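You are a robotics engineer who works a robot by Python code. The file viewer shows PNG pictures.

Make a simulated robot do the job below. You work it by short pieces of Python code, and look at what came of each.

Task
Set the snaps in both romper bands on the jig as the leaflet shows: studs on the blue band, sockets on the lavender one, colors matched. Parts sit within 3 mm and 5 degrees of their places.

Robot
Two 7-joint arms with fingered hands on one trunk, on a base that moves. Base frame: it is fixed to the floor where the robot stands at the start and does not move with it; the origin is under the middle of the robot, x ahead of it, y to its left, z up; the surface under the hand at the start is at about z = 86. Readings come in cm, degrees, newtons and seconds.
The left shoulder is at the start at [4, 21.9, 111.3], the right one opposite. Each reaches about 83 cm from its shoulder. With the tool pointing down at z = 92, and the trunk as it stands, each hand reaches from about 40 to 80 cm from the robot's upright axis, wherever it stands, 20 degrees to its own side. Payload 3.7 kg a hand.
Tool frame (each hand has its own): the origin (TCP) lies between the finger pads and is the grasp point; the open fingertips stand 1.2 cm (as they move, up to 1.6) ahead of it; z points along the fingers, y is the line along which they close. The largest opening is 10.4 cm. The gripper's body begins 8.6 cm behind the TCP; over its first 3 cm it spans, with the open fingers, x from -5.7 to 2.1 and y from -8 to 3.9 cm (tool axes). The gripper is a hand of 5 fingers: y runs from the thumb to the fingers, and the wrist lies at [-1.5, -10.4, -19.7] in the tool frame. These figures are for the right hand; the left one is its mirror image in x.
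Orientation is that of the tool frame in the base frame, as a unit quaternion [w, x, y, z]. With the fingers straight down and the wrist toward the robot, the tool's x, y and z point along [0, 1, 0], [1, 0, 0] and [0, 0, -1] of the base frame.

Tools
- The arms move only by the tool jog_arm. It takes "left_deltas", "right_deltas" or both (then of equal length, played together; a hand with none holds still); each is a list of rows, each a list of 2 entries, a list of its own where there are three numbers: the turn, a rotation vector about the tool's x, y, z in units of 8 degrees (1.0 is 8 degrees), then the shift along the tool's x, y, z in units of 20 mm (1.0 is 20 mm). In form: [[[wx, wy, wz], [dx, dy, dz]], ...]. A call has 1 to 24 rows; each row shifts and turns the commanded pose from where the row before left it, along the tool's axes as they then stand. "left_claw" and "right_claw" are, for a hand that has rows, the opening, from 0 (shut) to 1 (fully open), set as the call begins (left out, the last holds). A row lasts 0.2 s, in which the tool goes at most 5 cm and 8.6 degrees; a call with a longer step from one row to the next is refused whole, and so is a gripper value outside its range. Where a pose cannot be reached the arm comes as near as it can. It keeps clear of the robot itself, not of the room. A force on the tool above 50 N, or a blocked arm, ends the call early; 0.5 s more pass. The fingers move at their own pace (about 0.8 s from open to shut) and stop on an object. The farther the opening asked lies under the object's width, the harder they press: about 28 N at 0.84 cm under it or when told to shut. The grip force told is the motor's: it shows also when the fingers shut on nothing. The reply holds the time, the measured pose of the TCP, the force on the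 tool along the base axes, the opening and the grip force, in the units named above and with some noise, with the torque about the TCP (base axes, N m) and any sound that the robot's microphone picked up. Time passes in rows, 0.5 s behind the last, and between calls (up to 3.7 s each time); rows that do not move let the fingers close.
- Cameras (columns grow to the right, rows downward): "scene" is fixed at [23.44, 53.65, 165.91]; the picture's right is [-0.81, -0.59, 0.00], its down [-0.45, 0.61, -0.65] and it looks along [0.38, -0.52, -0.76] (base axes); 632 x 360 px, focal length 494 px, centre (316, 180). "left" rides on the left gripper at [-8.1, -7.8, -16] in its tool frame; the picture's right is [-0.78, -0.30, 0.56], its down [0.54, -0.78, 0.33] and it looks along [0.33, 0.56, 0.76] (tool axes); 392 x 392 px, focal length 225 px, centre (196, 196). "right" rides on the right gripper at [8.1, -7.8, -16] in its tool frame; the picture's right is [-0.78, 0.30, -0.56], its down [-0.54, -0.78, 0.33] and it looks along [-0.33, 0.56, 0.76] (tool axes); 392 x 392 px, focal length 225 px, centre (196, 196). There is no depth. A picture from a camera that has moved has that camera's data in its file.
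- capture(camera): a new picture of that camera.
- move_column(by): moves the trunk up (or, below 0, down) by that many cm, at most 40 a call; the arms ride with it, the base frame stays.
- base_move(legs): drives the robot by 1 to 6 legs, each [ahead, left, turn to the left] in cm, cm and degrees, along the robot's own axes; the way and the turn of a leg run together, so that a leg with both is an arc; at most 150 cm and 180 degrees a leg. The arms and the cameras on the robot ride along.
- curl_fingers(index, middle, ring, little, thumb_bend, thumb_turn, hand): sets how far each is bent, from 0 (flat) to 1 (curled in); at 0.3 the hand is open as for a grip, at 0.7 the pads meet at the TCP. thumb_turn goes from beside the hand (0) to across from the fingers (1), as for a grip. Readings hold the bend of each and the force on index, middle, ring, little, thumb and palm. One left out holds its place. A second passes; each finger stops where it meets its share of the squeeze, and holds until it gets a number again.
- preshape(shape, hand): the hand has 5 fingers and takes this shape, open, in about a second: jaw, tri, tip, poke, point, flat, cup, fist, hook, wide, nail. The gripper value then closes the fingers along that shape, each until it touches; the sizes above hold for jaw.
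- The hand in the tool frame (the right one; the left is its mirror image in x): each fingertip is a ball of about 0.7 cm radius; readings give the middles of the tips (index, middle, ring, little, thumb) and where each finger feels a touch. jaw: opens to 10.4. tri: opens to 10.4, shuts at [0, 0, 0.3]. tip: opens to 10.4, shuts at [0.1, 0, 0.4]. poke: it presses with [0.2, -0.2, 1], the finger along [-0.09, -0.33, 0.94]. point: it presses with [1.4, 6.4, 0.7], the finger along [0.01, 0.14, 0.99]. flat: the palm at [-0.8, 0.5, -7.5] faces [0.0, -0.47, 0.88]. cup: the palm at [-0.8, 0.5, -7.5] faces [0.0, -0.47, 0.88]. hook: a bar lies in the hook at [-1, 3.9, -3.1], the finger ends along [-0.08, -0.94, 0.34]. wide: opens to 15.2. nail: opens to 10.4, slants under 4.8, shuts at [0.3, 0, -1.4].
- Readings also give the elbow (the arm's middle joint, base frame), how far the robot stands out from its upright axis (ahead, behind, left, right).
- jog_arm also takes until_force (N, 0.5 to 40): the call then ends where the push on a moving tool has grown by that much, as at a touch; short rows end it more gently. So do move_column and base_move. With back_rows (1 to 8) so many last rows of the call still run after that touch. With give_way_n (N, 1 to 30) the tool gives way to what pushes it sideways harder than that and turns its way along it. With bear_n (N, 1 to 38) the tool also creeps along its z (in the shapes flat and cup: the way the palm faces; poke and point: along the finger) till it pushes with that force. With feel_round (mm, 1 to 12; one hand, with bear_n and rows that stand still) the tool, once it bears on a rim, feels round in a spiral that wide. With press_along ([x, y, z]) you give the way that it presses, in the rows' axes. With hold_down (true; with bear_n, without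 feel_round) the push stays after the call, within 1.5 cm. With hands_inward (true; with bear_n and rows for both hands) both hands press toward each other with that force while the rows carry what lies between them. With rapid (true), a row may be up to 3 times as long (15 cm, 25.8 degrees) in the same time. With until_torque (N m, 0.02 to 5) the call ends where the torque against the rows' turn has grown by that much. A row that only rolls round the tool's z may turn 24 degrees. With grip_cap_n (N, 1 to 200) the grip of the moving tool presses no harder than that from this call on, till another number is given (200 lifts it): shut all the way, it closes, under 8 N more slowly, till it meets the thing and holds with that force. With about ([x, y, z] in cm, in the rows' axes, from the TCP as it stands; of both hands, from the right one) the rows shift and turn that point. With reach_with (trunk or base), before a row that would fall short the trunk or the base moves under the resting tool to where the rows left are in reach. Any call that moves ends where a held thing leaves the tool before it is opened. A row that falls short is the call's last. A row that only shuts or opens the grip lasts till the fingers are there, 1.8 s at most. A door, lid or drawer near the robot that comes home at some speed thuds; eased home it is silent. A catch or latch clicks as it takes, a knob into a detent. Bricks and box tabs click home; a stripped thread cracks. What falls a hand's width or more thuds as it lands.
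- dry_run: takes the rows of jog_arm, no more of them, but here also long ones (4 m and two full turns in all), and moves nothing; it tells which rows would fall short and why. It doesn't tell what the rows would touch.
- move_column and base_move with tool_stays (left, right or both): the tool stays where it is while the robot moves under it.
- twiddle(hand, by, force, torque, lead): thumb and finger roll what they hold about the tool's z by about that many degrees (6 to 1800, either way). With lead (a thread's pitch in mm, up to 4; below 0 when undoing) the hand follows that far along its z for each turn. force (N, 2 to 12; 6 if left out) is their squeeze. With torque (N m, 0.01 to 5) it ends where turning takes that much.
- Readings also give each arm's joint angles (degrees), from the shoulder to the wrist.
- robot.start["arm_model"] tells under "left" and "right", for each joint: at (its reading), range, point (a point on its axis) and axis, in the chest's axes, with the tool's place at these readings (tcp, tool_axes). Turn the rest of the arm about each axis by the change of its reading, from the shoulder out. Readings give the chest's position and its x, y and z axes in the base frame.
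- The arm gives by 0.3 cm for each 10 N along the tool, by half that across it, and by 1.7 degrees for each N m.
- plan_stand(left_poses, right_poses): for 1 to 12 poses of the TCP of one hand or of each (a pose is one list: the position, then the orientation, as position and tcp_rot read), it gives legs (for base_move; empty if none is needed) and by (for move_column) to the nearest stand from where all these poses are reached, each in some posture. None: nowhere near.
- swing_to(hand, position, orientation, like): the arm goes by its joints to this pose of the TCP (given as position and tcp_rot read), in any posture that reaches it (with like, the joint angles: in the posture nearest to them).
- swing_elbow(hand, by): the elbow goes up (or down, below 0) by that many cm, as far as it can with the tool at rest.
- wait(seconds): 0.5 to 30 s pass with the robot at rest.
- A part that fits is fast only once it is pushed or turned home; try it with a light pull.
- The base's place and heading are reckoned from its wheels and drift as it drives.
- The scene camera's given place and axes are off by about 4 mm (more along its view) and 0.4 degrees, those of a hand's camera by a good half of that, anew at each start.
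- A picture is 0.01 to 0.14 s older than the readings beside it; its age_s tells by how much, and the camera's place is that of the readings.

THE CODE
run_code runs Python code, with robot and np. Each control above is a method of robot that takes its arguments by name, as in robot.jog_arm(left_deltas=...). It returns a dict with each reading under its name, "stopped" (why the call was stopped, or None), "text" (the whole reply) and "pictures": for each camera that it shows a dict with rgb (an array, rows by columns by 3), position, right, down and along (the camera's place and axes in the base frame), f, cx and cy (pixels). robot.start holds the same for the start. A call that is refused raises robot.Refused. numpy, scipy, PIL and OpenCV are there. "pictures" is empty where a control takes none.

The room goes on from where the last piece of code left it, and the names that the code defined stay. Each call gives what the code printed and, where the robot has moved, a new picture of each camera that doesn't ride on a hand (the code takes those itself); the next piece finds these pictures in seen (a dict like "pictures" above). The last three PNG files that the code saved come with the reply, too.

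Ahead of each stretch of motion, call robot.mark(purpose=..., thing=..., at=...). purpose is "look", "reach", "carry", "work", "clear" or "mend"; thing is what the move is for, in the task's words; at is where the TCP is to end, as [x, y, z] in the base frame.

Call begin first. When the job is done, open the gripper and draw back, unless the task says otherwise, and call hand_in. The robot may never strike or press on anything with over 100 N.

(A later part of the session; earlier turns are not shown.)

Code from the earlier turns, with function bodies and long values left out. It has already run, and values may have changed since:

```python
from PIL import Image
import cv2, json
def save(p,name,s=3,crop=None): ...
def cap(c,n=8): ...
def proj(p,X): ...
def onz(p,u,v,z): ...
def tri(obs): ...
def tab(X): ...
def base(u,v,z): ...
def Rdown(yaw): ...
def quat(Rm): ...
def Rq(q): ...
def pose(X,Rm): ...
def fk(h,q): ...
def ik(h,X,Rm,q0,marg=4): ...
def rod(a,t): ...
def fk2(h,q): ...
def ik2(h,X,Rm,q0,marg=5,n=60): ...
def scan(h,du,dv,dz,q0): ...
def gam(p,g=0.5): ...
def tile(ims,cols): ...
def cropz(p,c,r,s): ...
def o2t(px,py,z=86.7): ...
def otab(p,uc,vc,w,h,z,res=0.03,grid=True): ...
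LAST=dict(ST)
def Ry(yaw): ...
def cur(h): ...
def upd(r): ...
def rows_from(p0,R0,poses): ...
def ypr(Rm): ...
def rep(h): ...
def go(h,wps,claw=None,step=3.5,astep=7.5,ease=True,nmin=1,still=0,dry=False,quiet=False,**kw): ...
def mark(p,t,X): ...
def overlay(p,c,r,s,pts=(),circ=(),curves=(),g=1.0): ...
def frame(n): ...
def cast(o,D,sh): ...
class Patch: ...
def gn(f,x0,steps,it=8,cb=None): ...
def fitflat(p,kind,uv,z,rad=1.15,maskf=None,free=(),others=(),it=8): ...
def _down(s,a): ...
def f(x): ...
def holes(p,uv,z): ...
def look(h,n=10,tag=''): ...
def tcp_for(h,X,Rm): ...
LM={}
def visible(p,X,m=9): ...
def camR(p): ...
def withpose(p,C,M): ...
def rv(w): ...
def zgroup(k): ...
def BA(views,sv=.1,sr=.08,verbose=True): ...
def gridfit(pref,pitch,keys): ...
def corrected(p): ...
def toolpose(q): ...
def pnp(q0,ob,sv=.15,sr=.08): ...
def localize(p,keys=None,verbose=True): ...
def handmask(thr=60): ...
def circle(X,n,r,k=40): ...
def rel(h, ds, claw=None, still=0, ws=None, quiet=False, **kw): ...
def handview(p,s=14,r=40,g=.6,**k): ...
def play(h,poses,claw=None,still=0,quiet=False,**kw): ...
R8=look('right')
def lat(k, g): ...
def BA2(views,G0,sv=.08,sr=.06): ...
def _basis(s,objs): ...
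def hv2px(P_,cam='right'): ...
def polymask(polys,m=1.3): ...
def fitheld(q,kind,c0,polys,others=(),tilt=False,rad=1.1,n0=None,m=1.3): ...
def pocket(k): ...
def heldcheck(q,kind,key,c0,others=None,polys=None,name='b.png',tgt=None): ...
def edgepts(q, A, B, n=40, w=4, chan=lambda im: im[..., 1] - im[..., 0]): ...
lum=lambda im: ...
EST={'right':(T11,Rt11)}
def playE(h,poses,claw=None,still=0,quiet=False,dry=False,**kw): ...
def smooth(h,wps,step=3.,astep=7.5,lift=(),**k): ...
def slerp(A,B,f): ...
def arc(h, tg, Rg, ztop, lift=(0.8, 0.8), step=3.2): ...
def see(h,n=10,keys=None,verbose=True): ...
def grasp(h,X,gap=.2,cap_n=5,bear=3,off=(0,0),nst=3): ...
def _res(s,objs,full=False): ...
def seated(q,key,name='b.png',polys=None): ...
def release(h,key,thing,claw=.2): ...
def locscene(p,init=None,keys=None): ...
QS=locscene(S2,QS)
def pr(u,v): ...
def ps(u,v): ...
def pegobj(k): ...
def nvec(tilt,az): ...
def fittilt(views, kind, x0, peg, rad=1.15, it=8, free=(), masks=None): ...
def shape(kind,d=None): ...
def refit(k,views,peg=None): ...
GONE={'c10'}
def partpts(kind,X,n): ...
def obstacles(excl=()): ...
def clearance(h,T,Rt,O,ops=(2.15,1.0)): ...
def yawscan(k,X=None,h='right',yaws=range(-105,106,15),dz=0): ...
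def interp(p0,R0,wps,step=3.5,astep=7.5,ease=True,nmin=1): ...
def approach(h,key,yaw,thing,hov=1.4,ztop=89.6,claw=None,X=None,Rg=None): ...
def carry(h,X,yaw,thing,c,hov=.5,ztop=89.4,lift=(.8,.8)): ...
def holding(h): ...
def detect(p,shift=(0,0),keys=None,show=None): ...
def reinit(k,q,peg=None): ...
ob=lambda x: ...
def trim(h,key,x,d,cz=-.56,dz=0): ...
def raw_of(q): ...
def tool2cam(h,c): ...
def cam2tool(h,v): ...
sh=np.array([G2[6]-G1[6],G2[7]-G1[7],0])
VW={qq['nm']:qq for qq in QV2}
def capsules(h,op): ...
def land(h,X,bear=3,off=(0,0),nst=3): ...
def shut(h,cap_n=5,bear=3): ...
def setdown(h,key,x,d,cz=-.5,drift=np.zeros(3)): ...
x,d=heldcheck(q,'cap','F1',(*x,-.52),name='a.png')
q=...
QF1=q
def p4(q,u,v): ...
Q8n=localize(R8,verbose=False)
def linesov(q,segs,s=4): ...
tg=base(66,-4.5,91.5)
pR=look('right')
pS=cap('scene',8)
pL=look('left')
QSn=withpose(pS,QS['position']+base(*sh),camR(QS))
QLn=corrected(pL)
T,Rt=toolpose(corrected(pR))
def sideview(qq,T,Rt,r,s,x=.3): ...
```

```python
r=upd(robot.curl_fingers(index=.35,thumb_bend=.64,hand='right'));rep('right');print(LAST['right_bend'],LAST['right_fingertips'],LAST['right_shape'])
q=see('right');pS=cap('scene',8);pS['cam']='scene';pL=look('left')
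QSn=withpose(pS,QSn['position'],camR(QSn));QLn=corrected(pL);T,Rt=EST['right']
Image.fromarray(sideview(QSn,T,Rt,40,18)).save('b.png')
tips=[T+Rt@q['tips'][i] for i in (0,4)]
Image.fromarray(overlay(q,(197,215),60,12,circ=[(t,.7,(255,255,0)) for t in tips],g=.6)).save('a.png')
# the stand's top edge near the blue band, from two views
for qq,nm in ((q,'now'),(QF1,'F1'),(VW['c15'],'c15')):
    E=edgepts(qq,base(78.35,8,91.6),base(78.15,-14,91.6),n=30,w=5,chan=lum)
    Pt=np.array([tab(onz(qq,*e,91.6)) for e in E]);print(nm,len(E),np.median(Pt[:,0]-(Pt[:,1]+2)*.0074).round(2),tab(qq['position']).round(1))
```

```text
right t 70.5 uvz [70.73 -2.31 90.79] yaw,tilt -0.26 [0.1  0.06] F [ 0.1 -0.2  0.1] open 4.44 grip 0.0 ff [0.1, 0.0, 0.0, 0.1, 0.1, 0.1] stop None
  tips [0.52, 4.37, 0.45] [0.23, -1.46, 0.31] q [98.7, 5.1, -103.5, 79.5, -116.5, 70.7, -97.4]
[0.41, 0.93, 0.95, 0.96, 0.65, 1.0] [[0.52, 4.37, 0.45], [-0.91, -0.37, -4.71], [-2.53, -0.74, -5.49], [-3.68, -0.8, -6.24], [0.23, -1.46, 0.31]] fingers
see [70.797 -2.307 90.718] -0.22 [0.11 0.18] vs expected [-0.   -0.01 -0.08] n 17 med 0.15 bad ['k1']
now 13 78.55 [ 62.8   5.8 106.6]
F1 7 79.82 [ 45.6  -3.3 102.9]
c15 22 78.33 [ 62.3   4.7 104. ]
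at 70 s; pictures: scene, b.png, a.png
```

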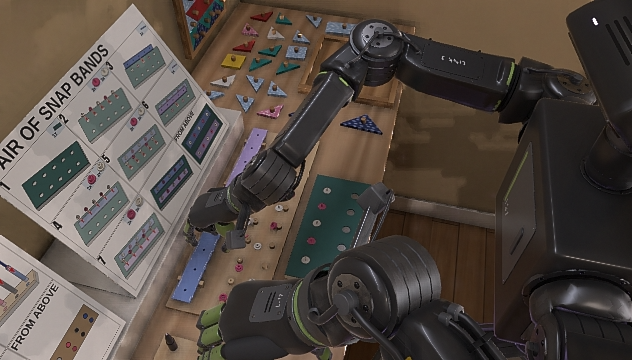

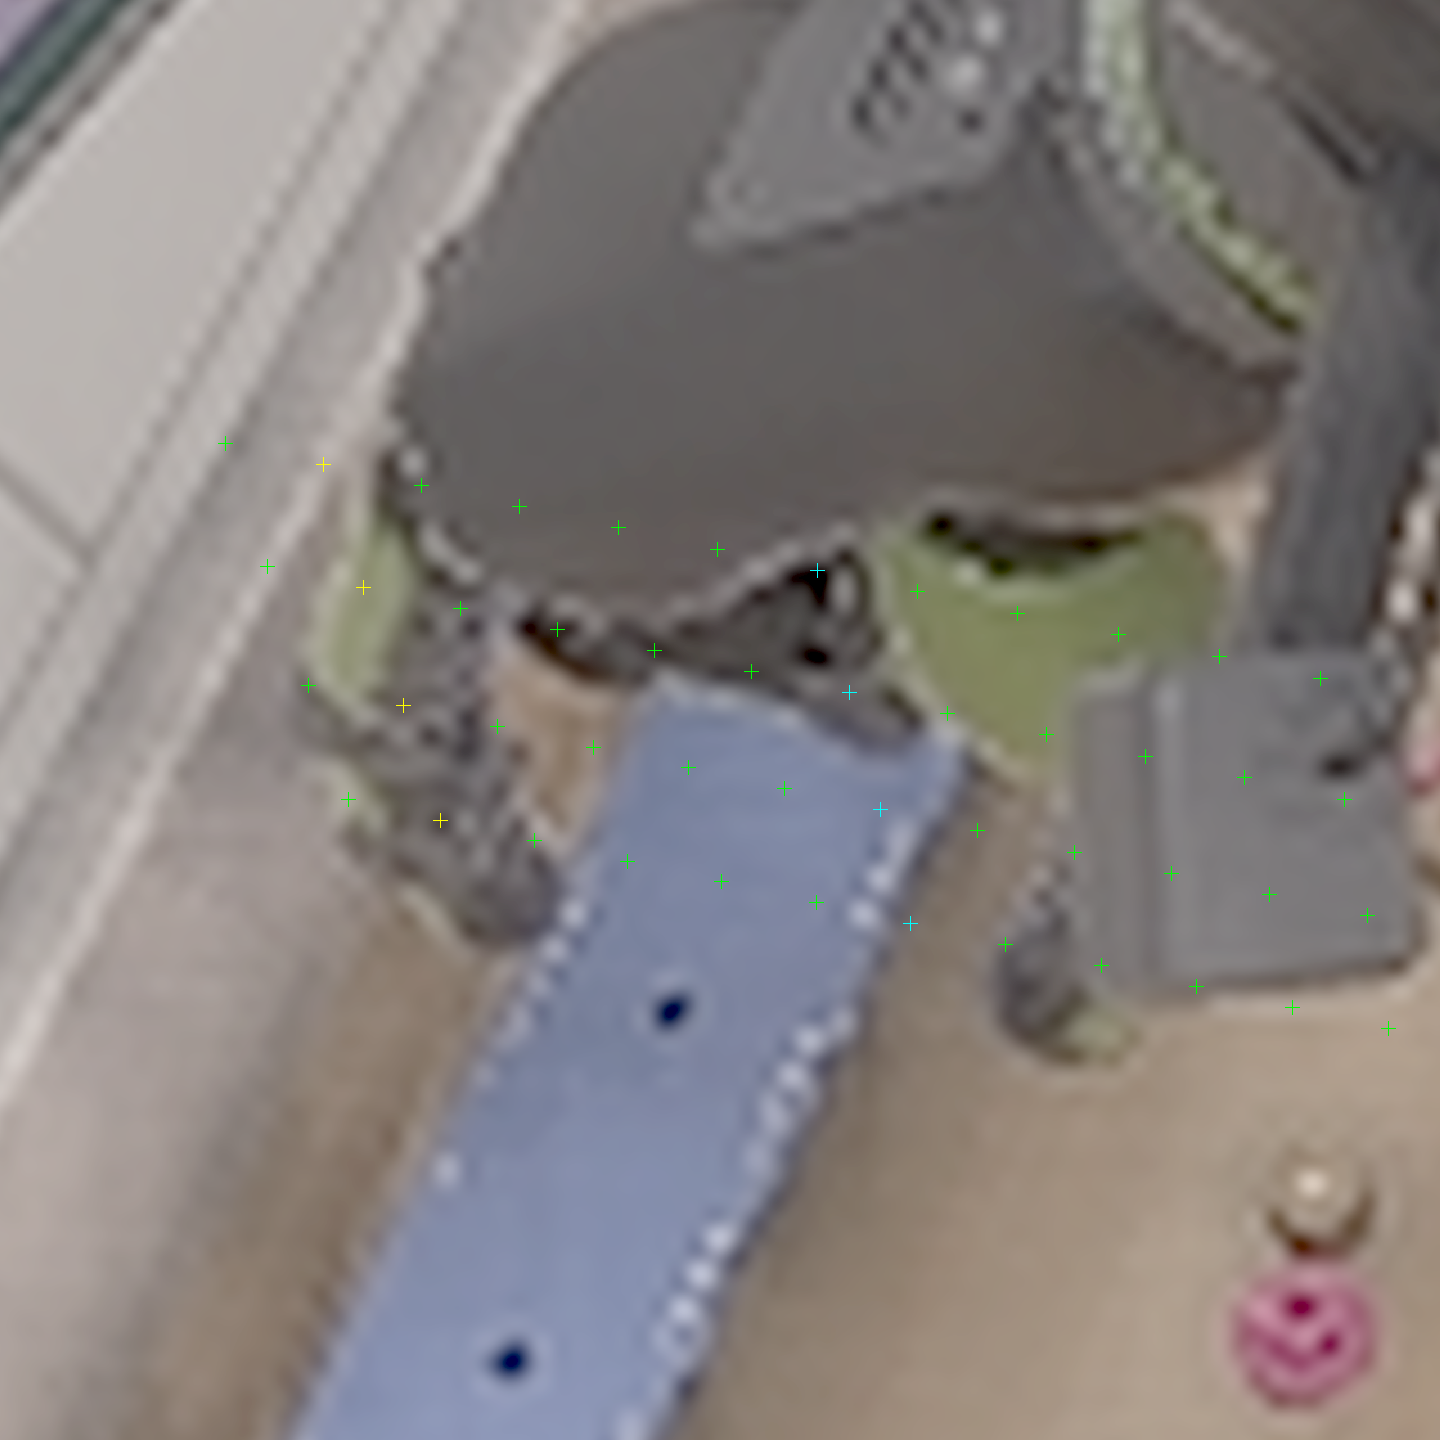

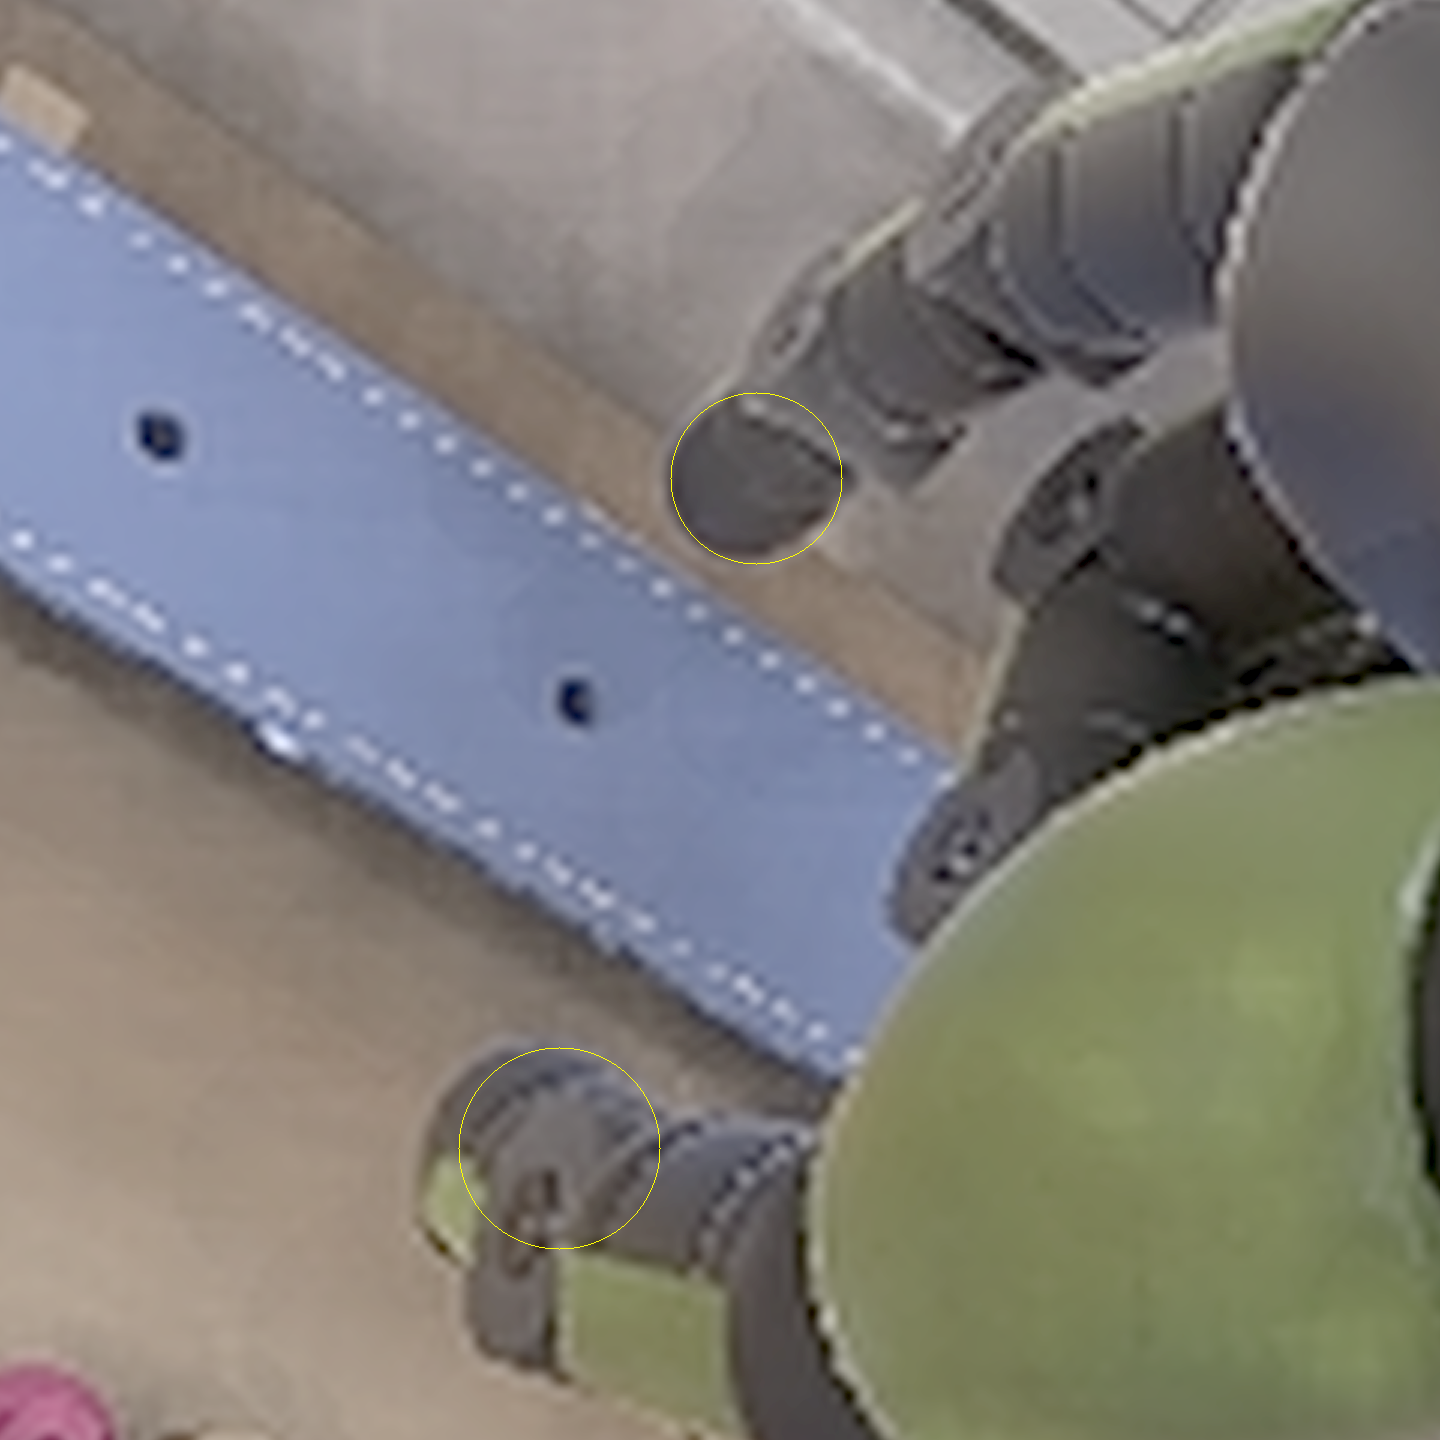

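```python
r=upd(robot.curl_fingers(index=.34,thumb_bend=.70,hand='right'));rep('right');print(LAST['right_bend'])
playE('right',smooth('right',[(base(71.15,-2.35,89.7),Ry(-3))],step=.8),still=0);print(LAST['right_bend'])
q=see('right');T,Rt=EST['right'];tips=[T+Rt@(q['tips'][i]+[0,0,.12]) for i in (0,4)];print([tab(t).round(2) for t in tips])
pS=cap('scene',8);pS['cam']='scene';QSn=withpose(pS,QSn['position'],camR(QSn))
Image.fromarray(sideview(QSn,T,Rt,40,18)).save('b.png')
Image.fromarray(overlay(q,(197,215),60,12,circ=[(t,.7,(255,255,0)) for t in tips],g=.6)).save('a.png')
```

```text
right t 71.4 uvz [70.72 -2.31 90.78] yaw,tilt -0.26 [0.1  0.06] F [-0.2 -0.2  0.3] open 3.78 grip 0.1 ff [0.1, 0.1, 0.0, 0.0, 0.0, 0.1] stop None
  tips [0.56, 4.69, 0.46] [0.18, -0.62, 0.18] q [98.7, 5.1, -103.5, 79.5, -116.5, 70.7, -97.4]
[0.39, 0.93, 0.95, 0.96, 0.71, 1.0]
right t 72.3 uvz [71.19 -2.32 89.7 ] yaw,tilt -3.06 [-0.16  0.03] F [ 0.7 -0.3 -0.3] open 4.48 grip 0.0 ff [0.0, 0.0, 0.1, 0.0, 0.1, 0.1] stop None
  tips [0.61, 5.44, 0.34] [0.18, -0.62, 0.18] q [97.8, 3.7, -104.1, 77.3, -117.0, 71.5, -95.3]
  >> right joints allow a turn about the tool's z of: [60.0, -50.0]
[0.34, 0.93, 0.95, 0.96, 0.7, 1.0]
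see [71.197 -2.251 89.772] -3.01 [-0.03  0.05] vs expected [0.05 0.1  0.07] n 16 med 0.16 bad ['q0', 'k1']
[array([76.66, -1.93, 89.31]), array([70.59, -2.04, 89.47])]
at 72 s; pictures: scene, b.png, a.png
```

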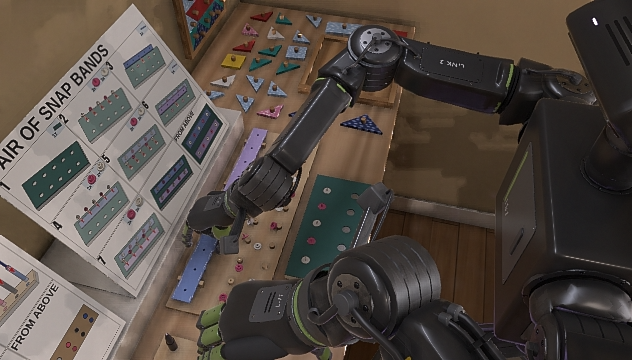

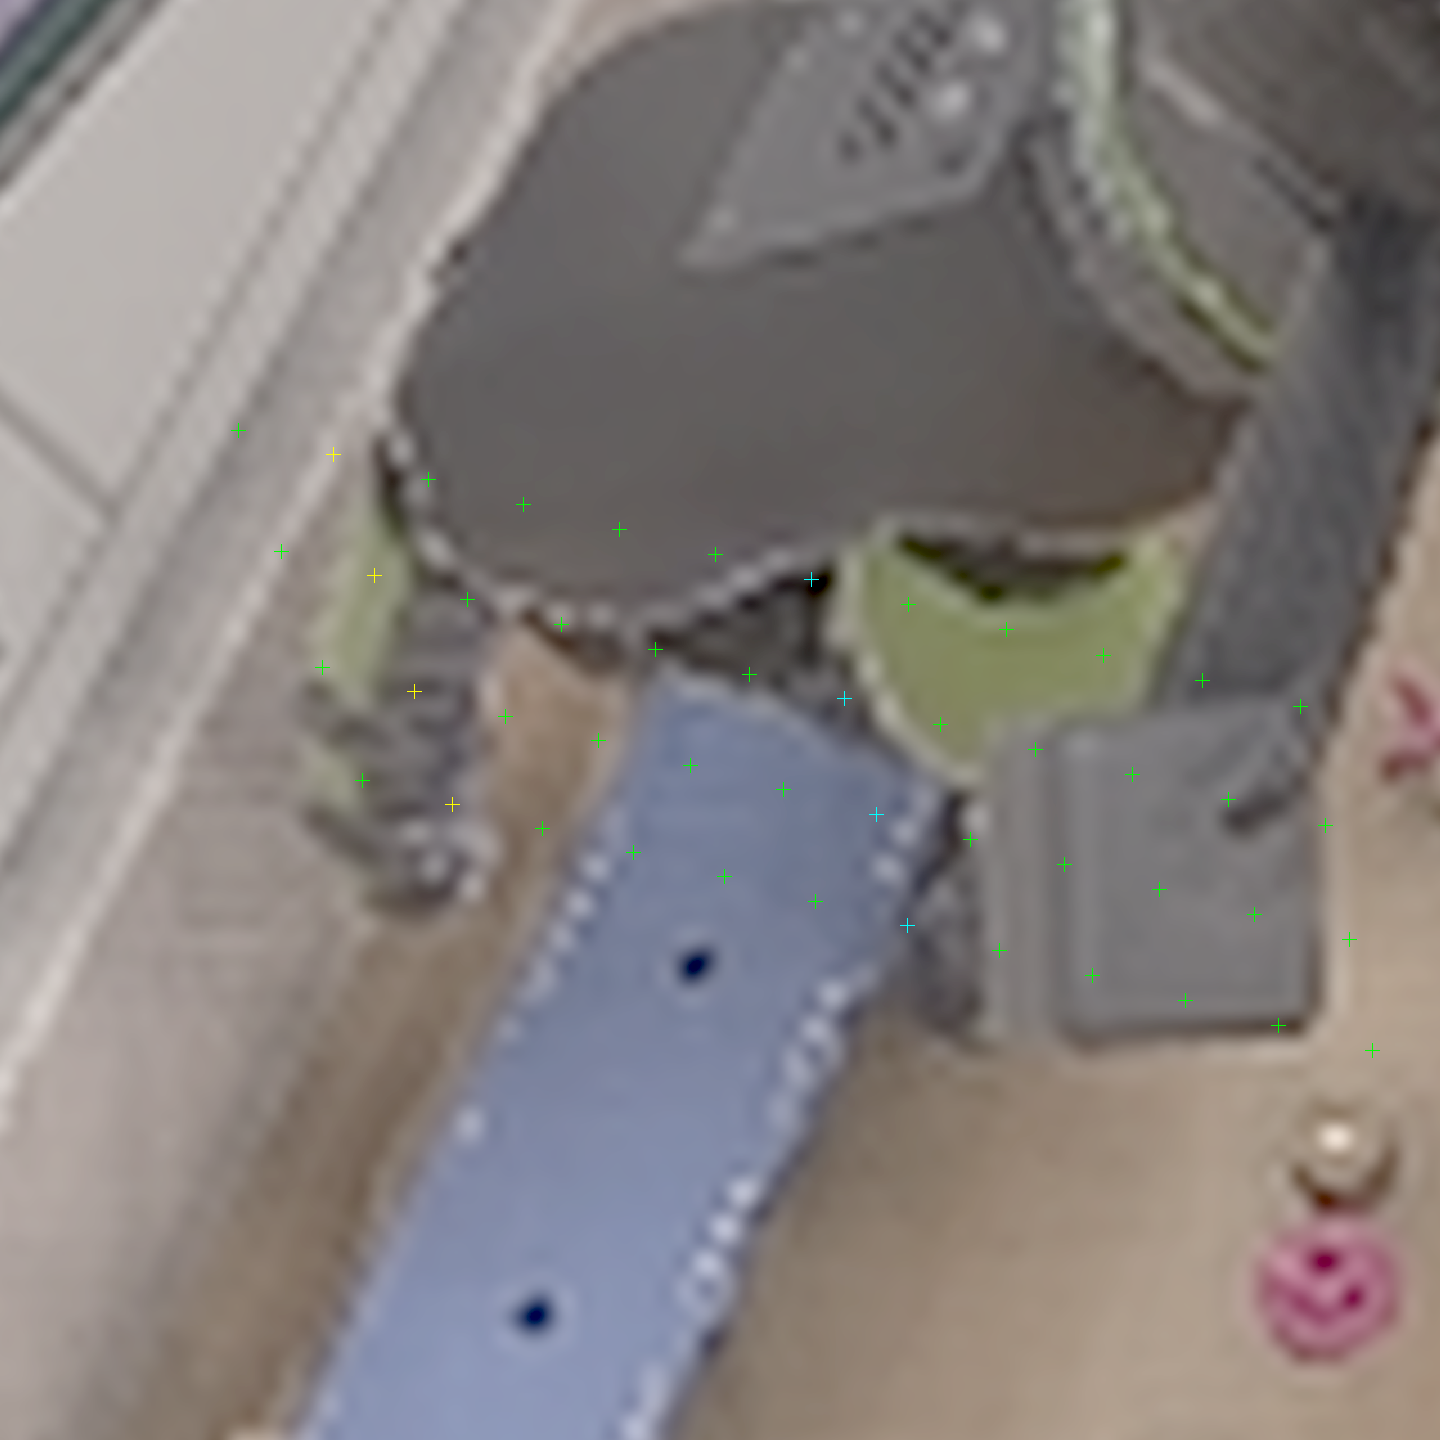

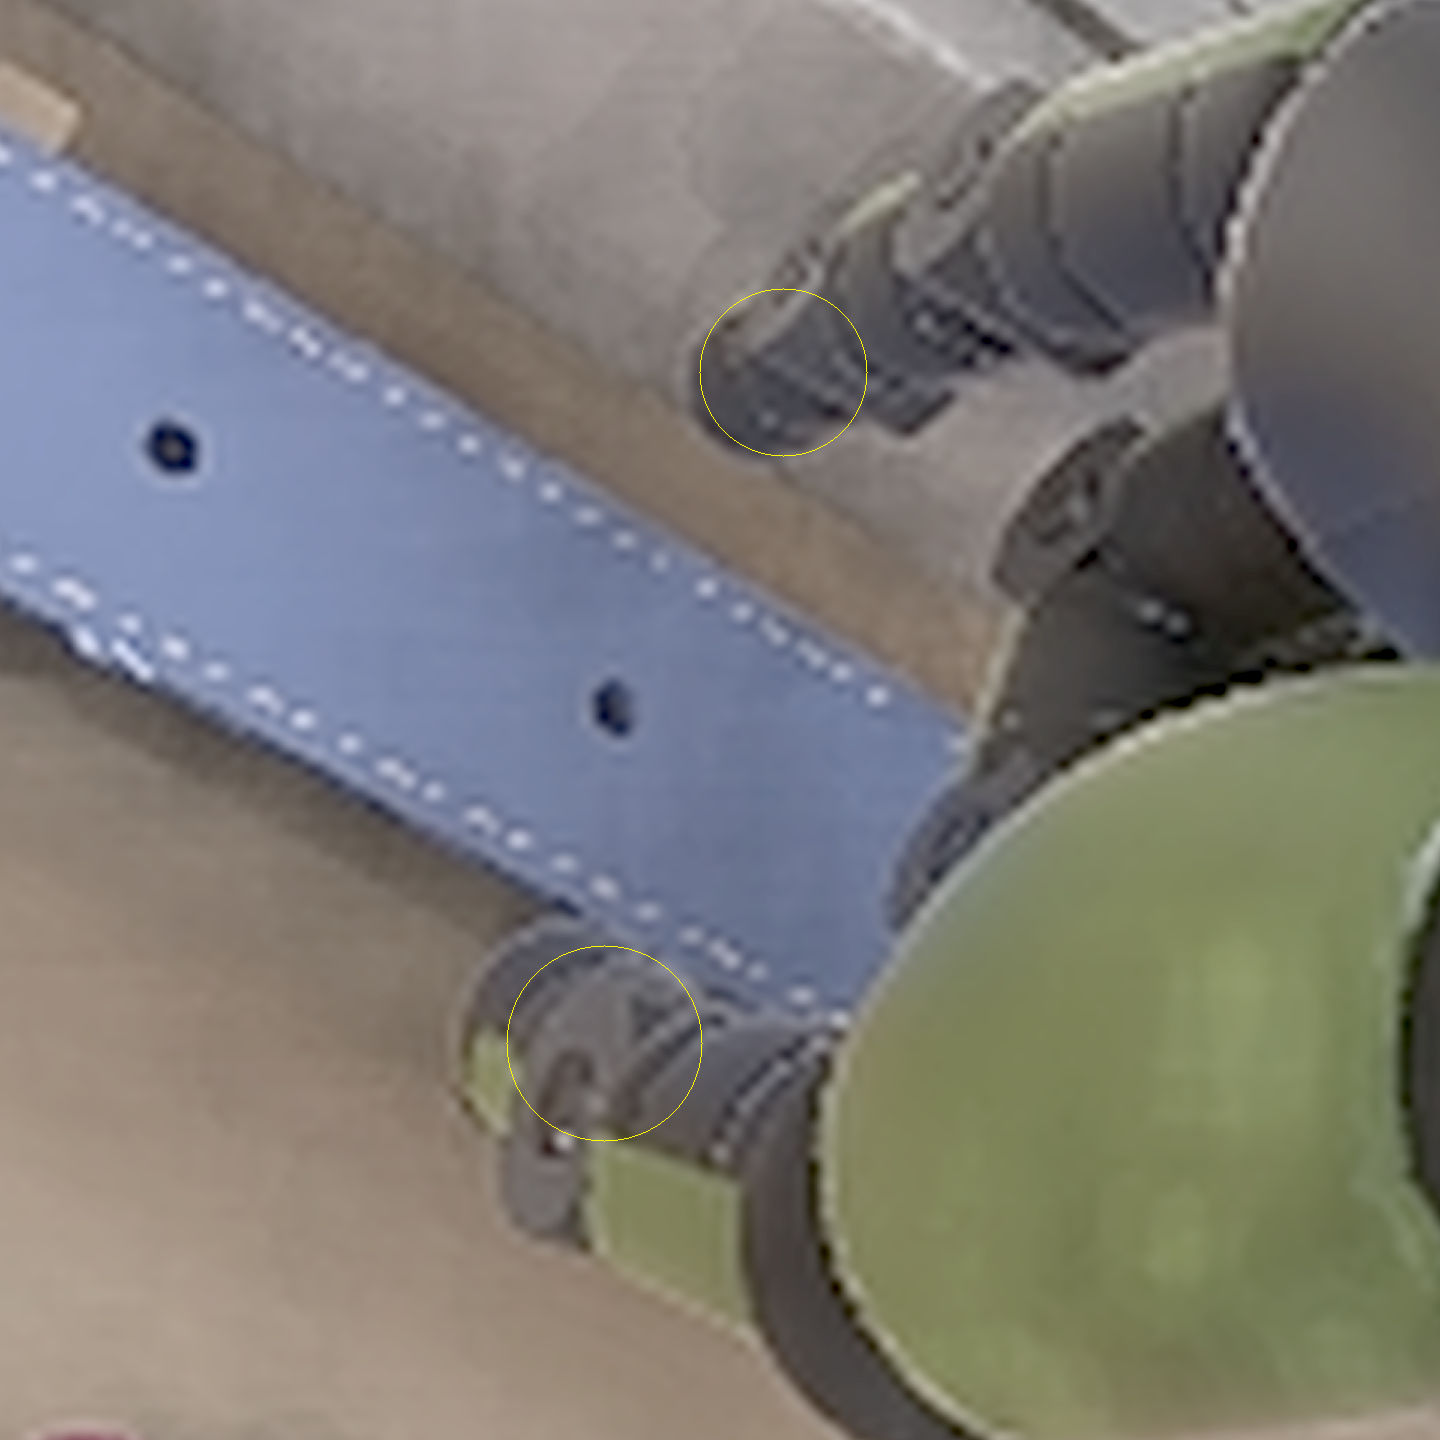

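```python
Rg=Ry(-3)@rv([-1.5,0,0])
playE('right',smooth('right',[(base(71.25,-2.33,88.5),Rg)],step=.6),until_force=4)
q=see('right');T,Rt=EST['right'];print([tab(T+Rt@(q['tips'][i]+[0,0,.13])).round(2) for i in (0,4)])
if LAST['stopped'] is None:
    mark('work','blue band',T)
    r=upd(robot.curl_fingers(index=.475,hand='right'));rep('right');print(LAST['right_bend'])
    GONE.add('B');q=see('right')
Image.fromarray(overlay(q,(150,215),110,7,g=.6)).save('a.png')
```

```text
right t 73.4 uvz [71.06 -2.4  88.49] yaw,tilt -3.05 [ 1.27 -0.28] F [-0.2 -0.3 -1.4] open 4.42 grip 0.1 ff [0.1, 0.2, 0.0, 0.0, 0.0, 0.0] stop None
  tips [0.61, 5.44, 0.34] [0.18, -0.62, 0.18] q [96.8, 3.8, -105.5, 78.6, -119.7, 70.8, -92.8]
  >> right joints allow a turn about the tool's z of: [60.0, -50.0]
see [71.12  -2.434 88.449] -3.02 [ 1.28 -0.25] vs expected [-0.13 -0.1  -0.05] n 14 med 0.15 bad ['s7', 's12']
[array([76.59, -2.11, 88.1 ]), array([70.52, -2.22, 88.12])]
right t 74.6 uvz [71.08 -2.4  88.53] yaw,tilt -3.05 [ 1.27 -0.28] F [-0.1  0.1  0. ] open 4.04 grip 0.0 ff [0.0, 0.1, 0.1, 0.0, 0.0, 0.0] stop None
  tips [0.69, 5.02, 0.48] [0.18, -0.62, 0.18] q [96.8, 3.8, -105.5, 78.6, -119.7, 70.8, -92.9]
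[0.36, 0.93, 0.95, 0.96, 0.72, 1.0]
see [71.15  -2.429 88.465] -2.98 [ 1.29 -0.26] vs expected [0.03 0.   0.02] n 12 med 0.24 bad ['q0', 's7', 's12']
at 75 s; pictures: scene, a.png
```

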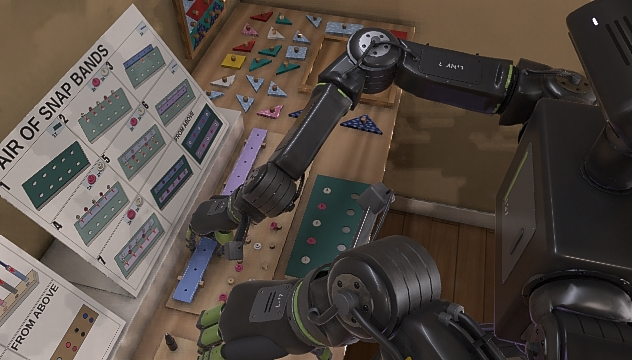

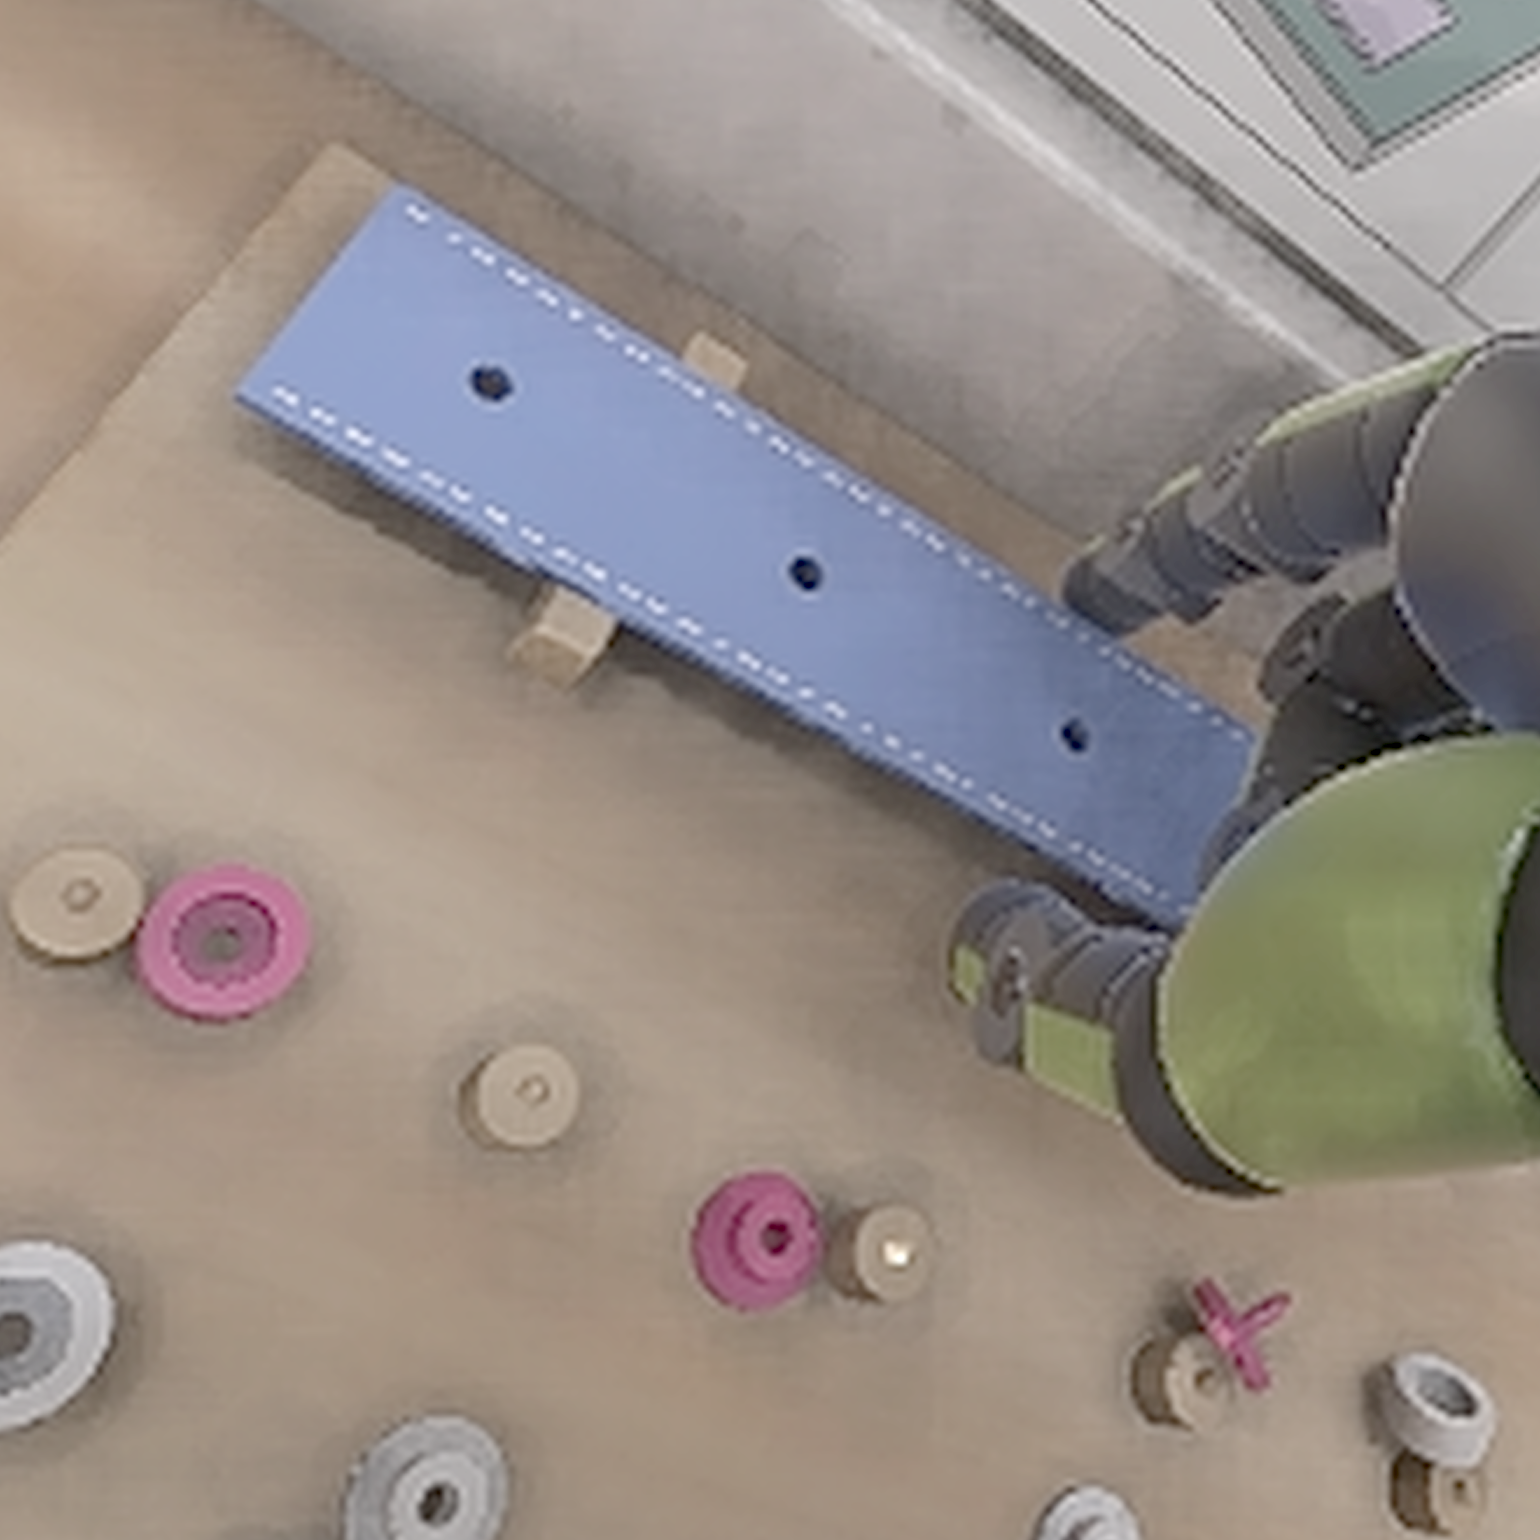

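```python
r=upd(robot.wait(seconds=1.0));rep('right');print(LAST['right_bend'])
q=see('right');Image.fromarray(overlay(q,(150,215),110,7,g=.6)).save('a.png')
```

```text
right t 75.6 uvz [71.08 -2.39 88.52] yaw,tilt -3.05 [ 1.27 -0.28] F [-0.1  0.1  1.1] open 3.93 grip 0.1 ff [0.1, 0.0, 0.0, 0.1, 0.0, 0.0] stop None
  tips [0.73, 4.83, 0.47] [0.18, -0.62, 0.18] q [96.8, 3.8, -105.5, 78.6, -119.7, 70.8, -92.9]
[0.38, 0.93, 0.95, 0.96, 0.71, 1.0]
see [71.145 -2.427 88.458] -2.97 [ 1.28 -0.26] vs expected [-0.    0.   -0.01] n 12 med 0.26 bad ['q0', 's7', 's12']
at 76 s; pictures: scene, a.png
```

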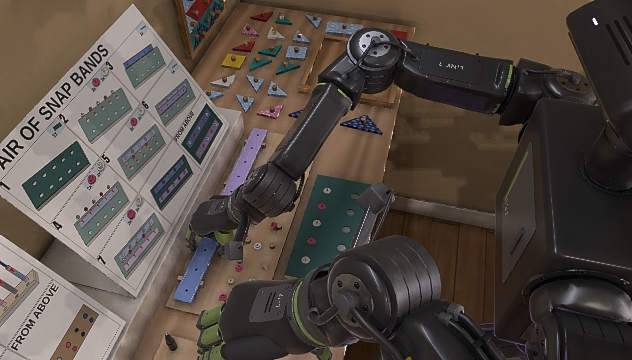

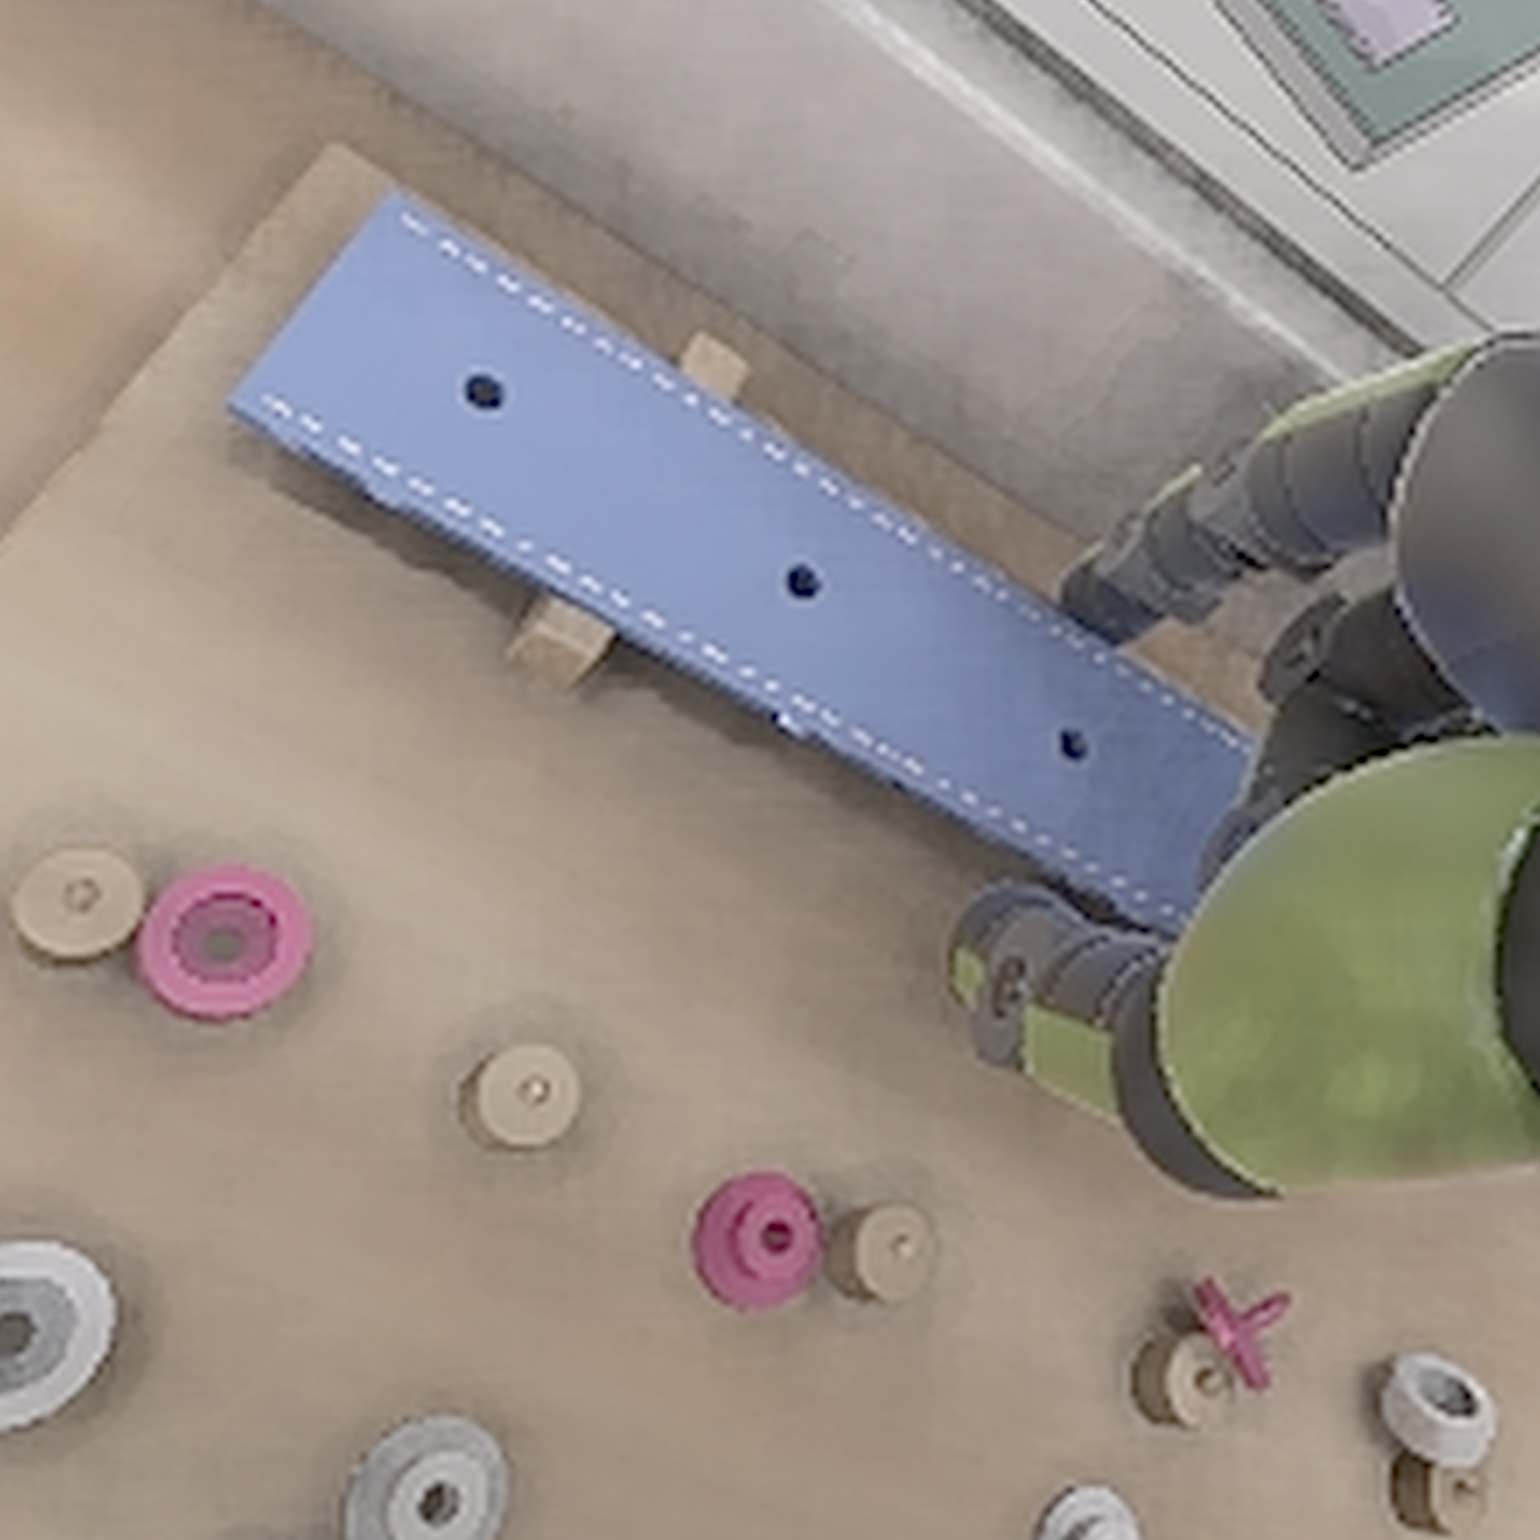

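```python
r=upd(robot.wait(seconds=3.5));rep('right');print(LAST['right_bend'])
q=see('right');Image.fromarray(overlay(q,(150,215),110,7,g=.6)).save('a.png')
```

```text
right t 79.2 uvz [71.08 -2.4  88.52] yaw,tilt -3.05 [ 1.27 -0.28] F [-0.5  0.2  0.3] open 3.45 grip 0.0 ff [0.0, 0.0, 0.1, 0.0, 0.0, 0.0] stop None
  tips [0.61, 4.25, 0.48] [0.31, -0.67, 0.21] q [96.8, 3.8, -105.5, 78.6, -119.7, 70.8, -92.9]
[0.42, 0.93, 0.95, 0.96, 0.7, 1.0]
see [71.148 -2.428 88.457] -2.98 [ 1.28 -0.26] vs expected [ 0. -0. -0.] n 12 med 0.24 bad ['q0', 's7', 's12']
at 79 s; pictures: scene, a.png
```

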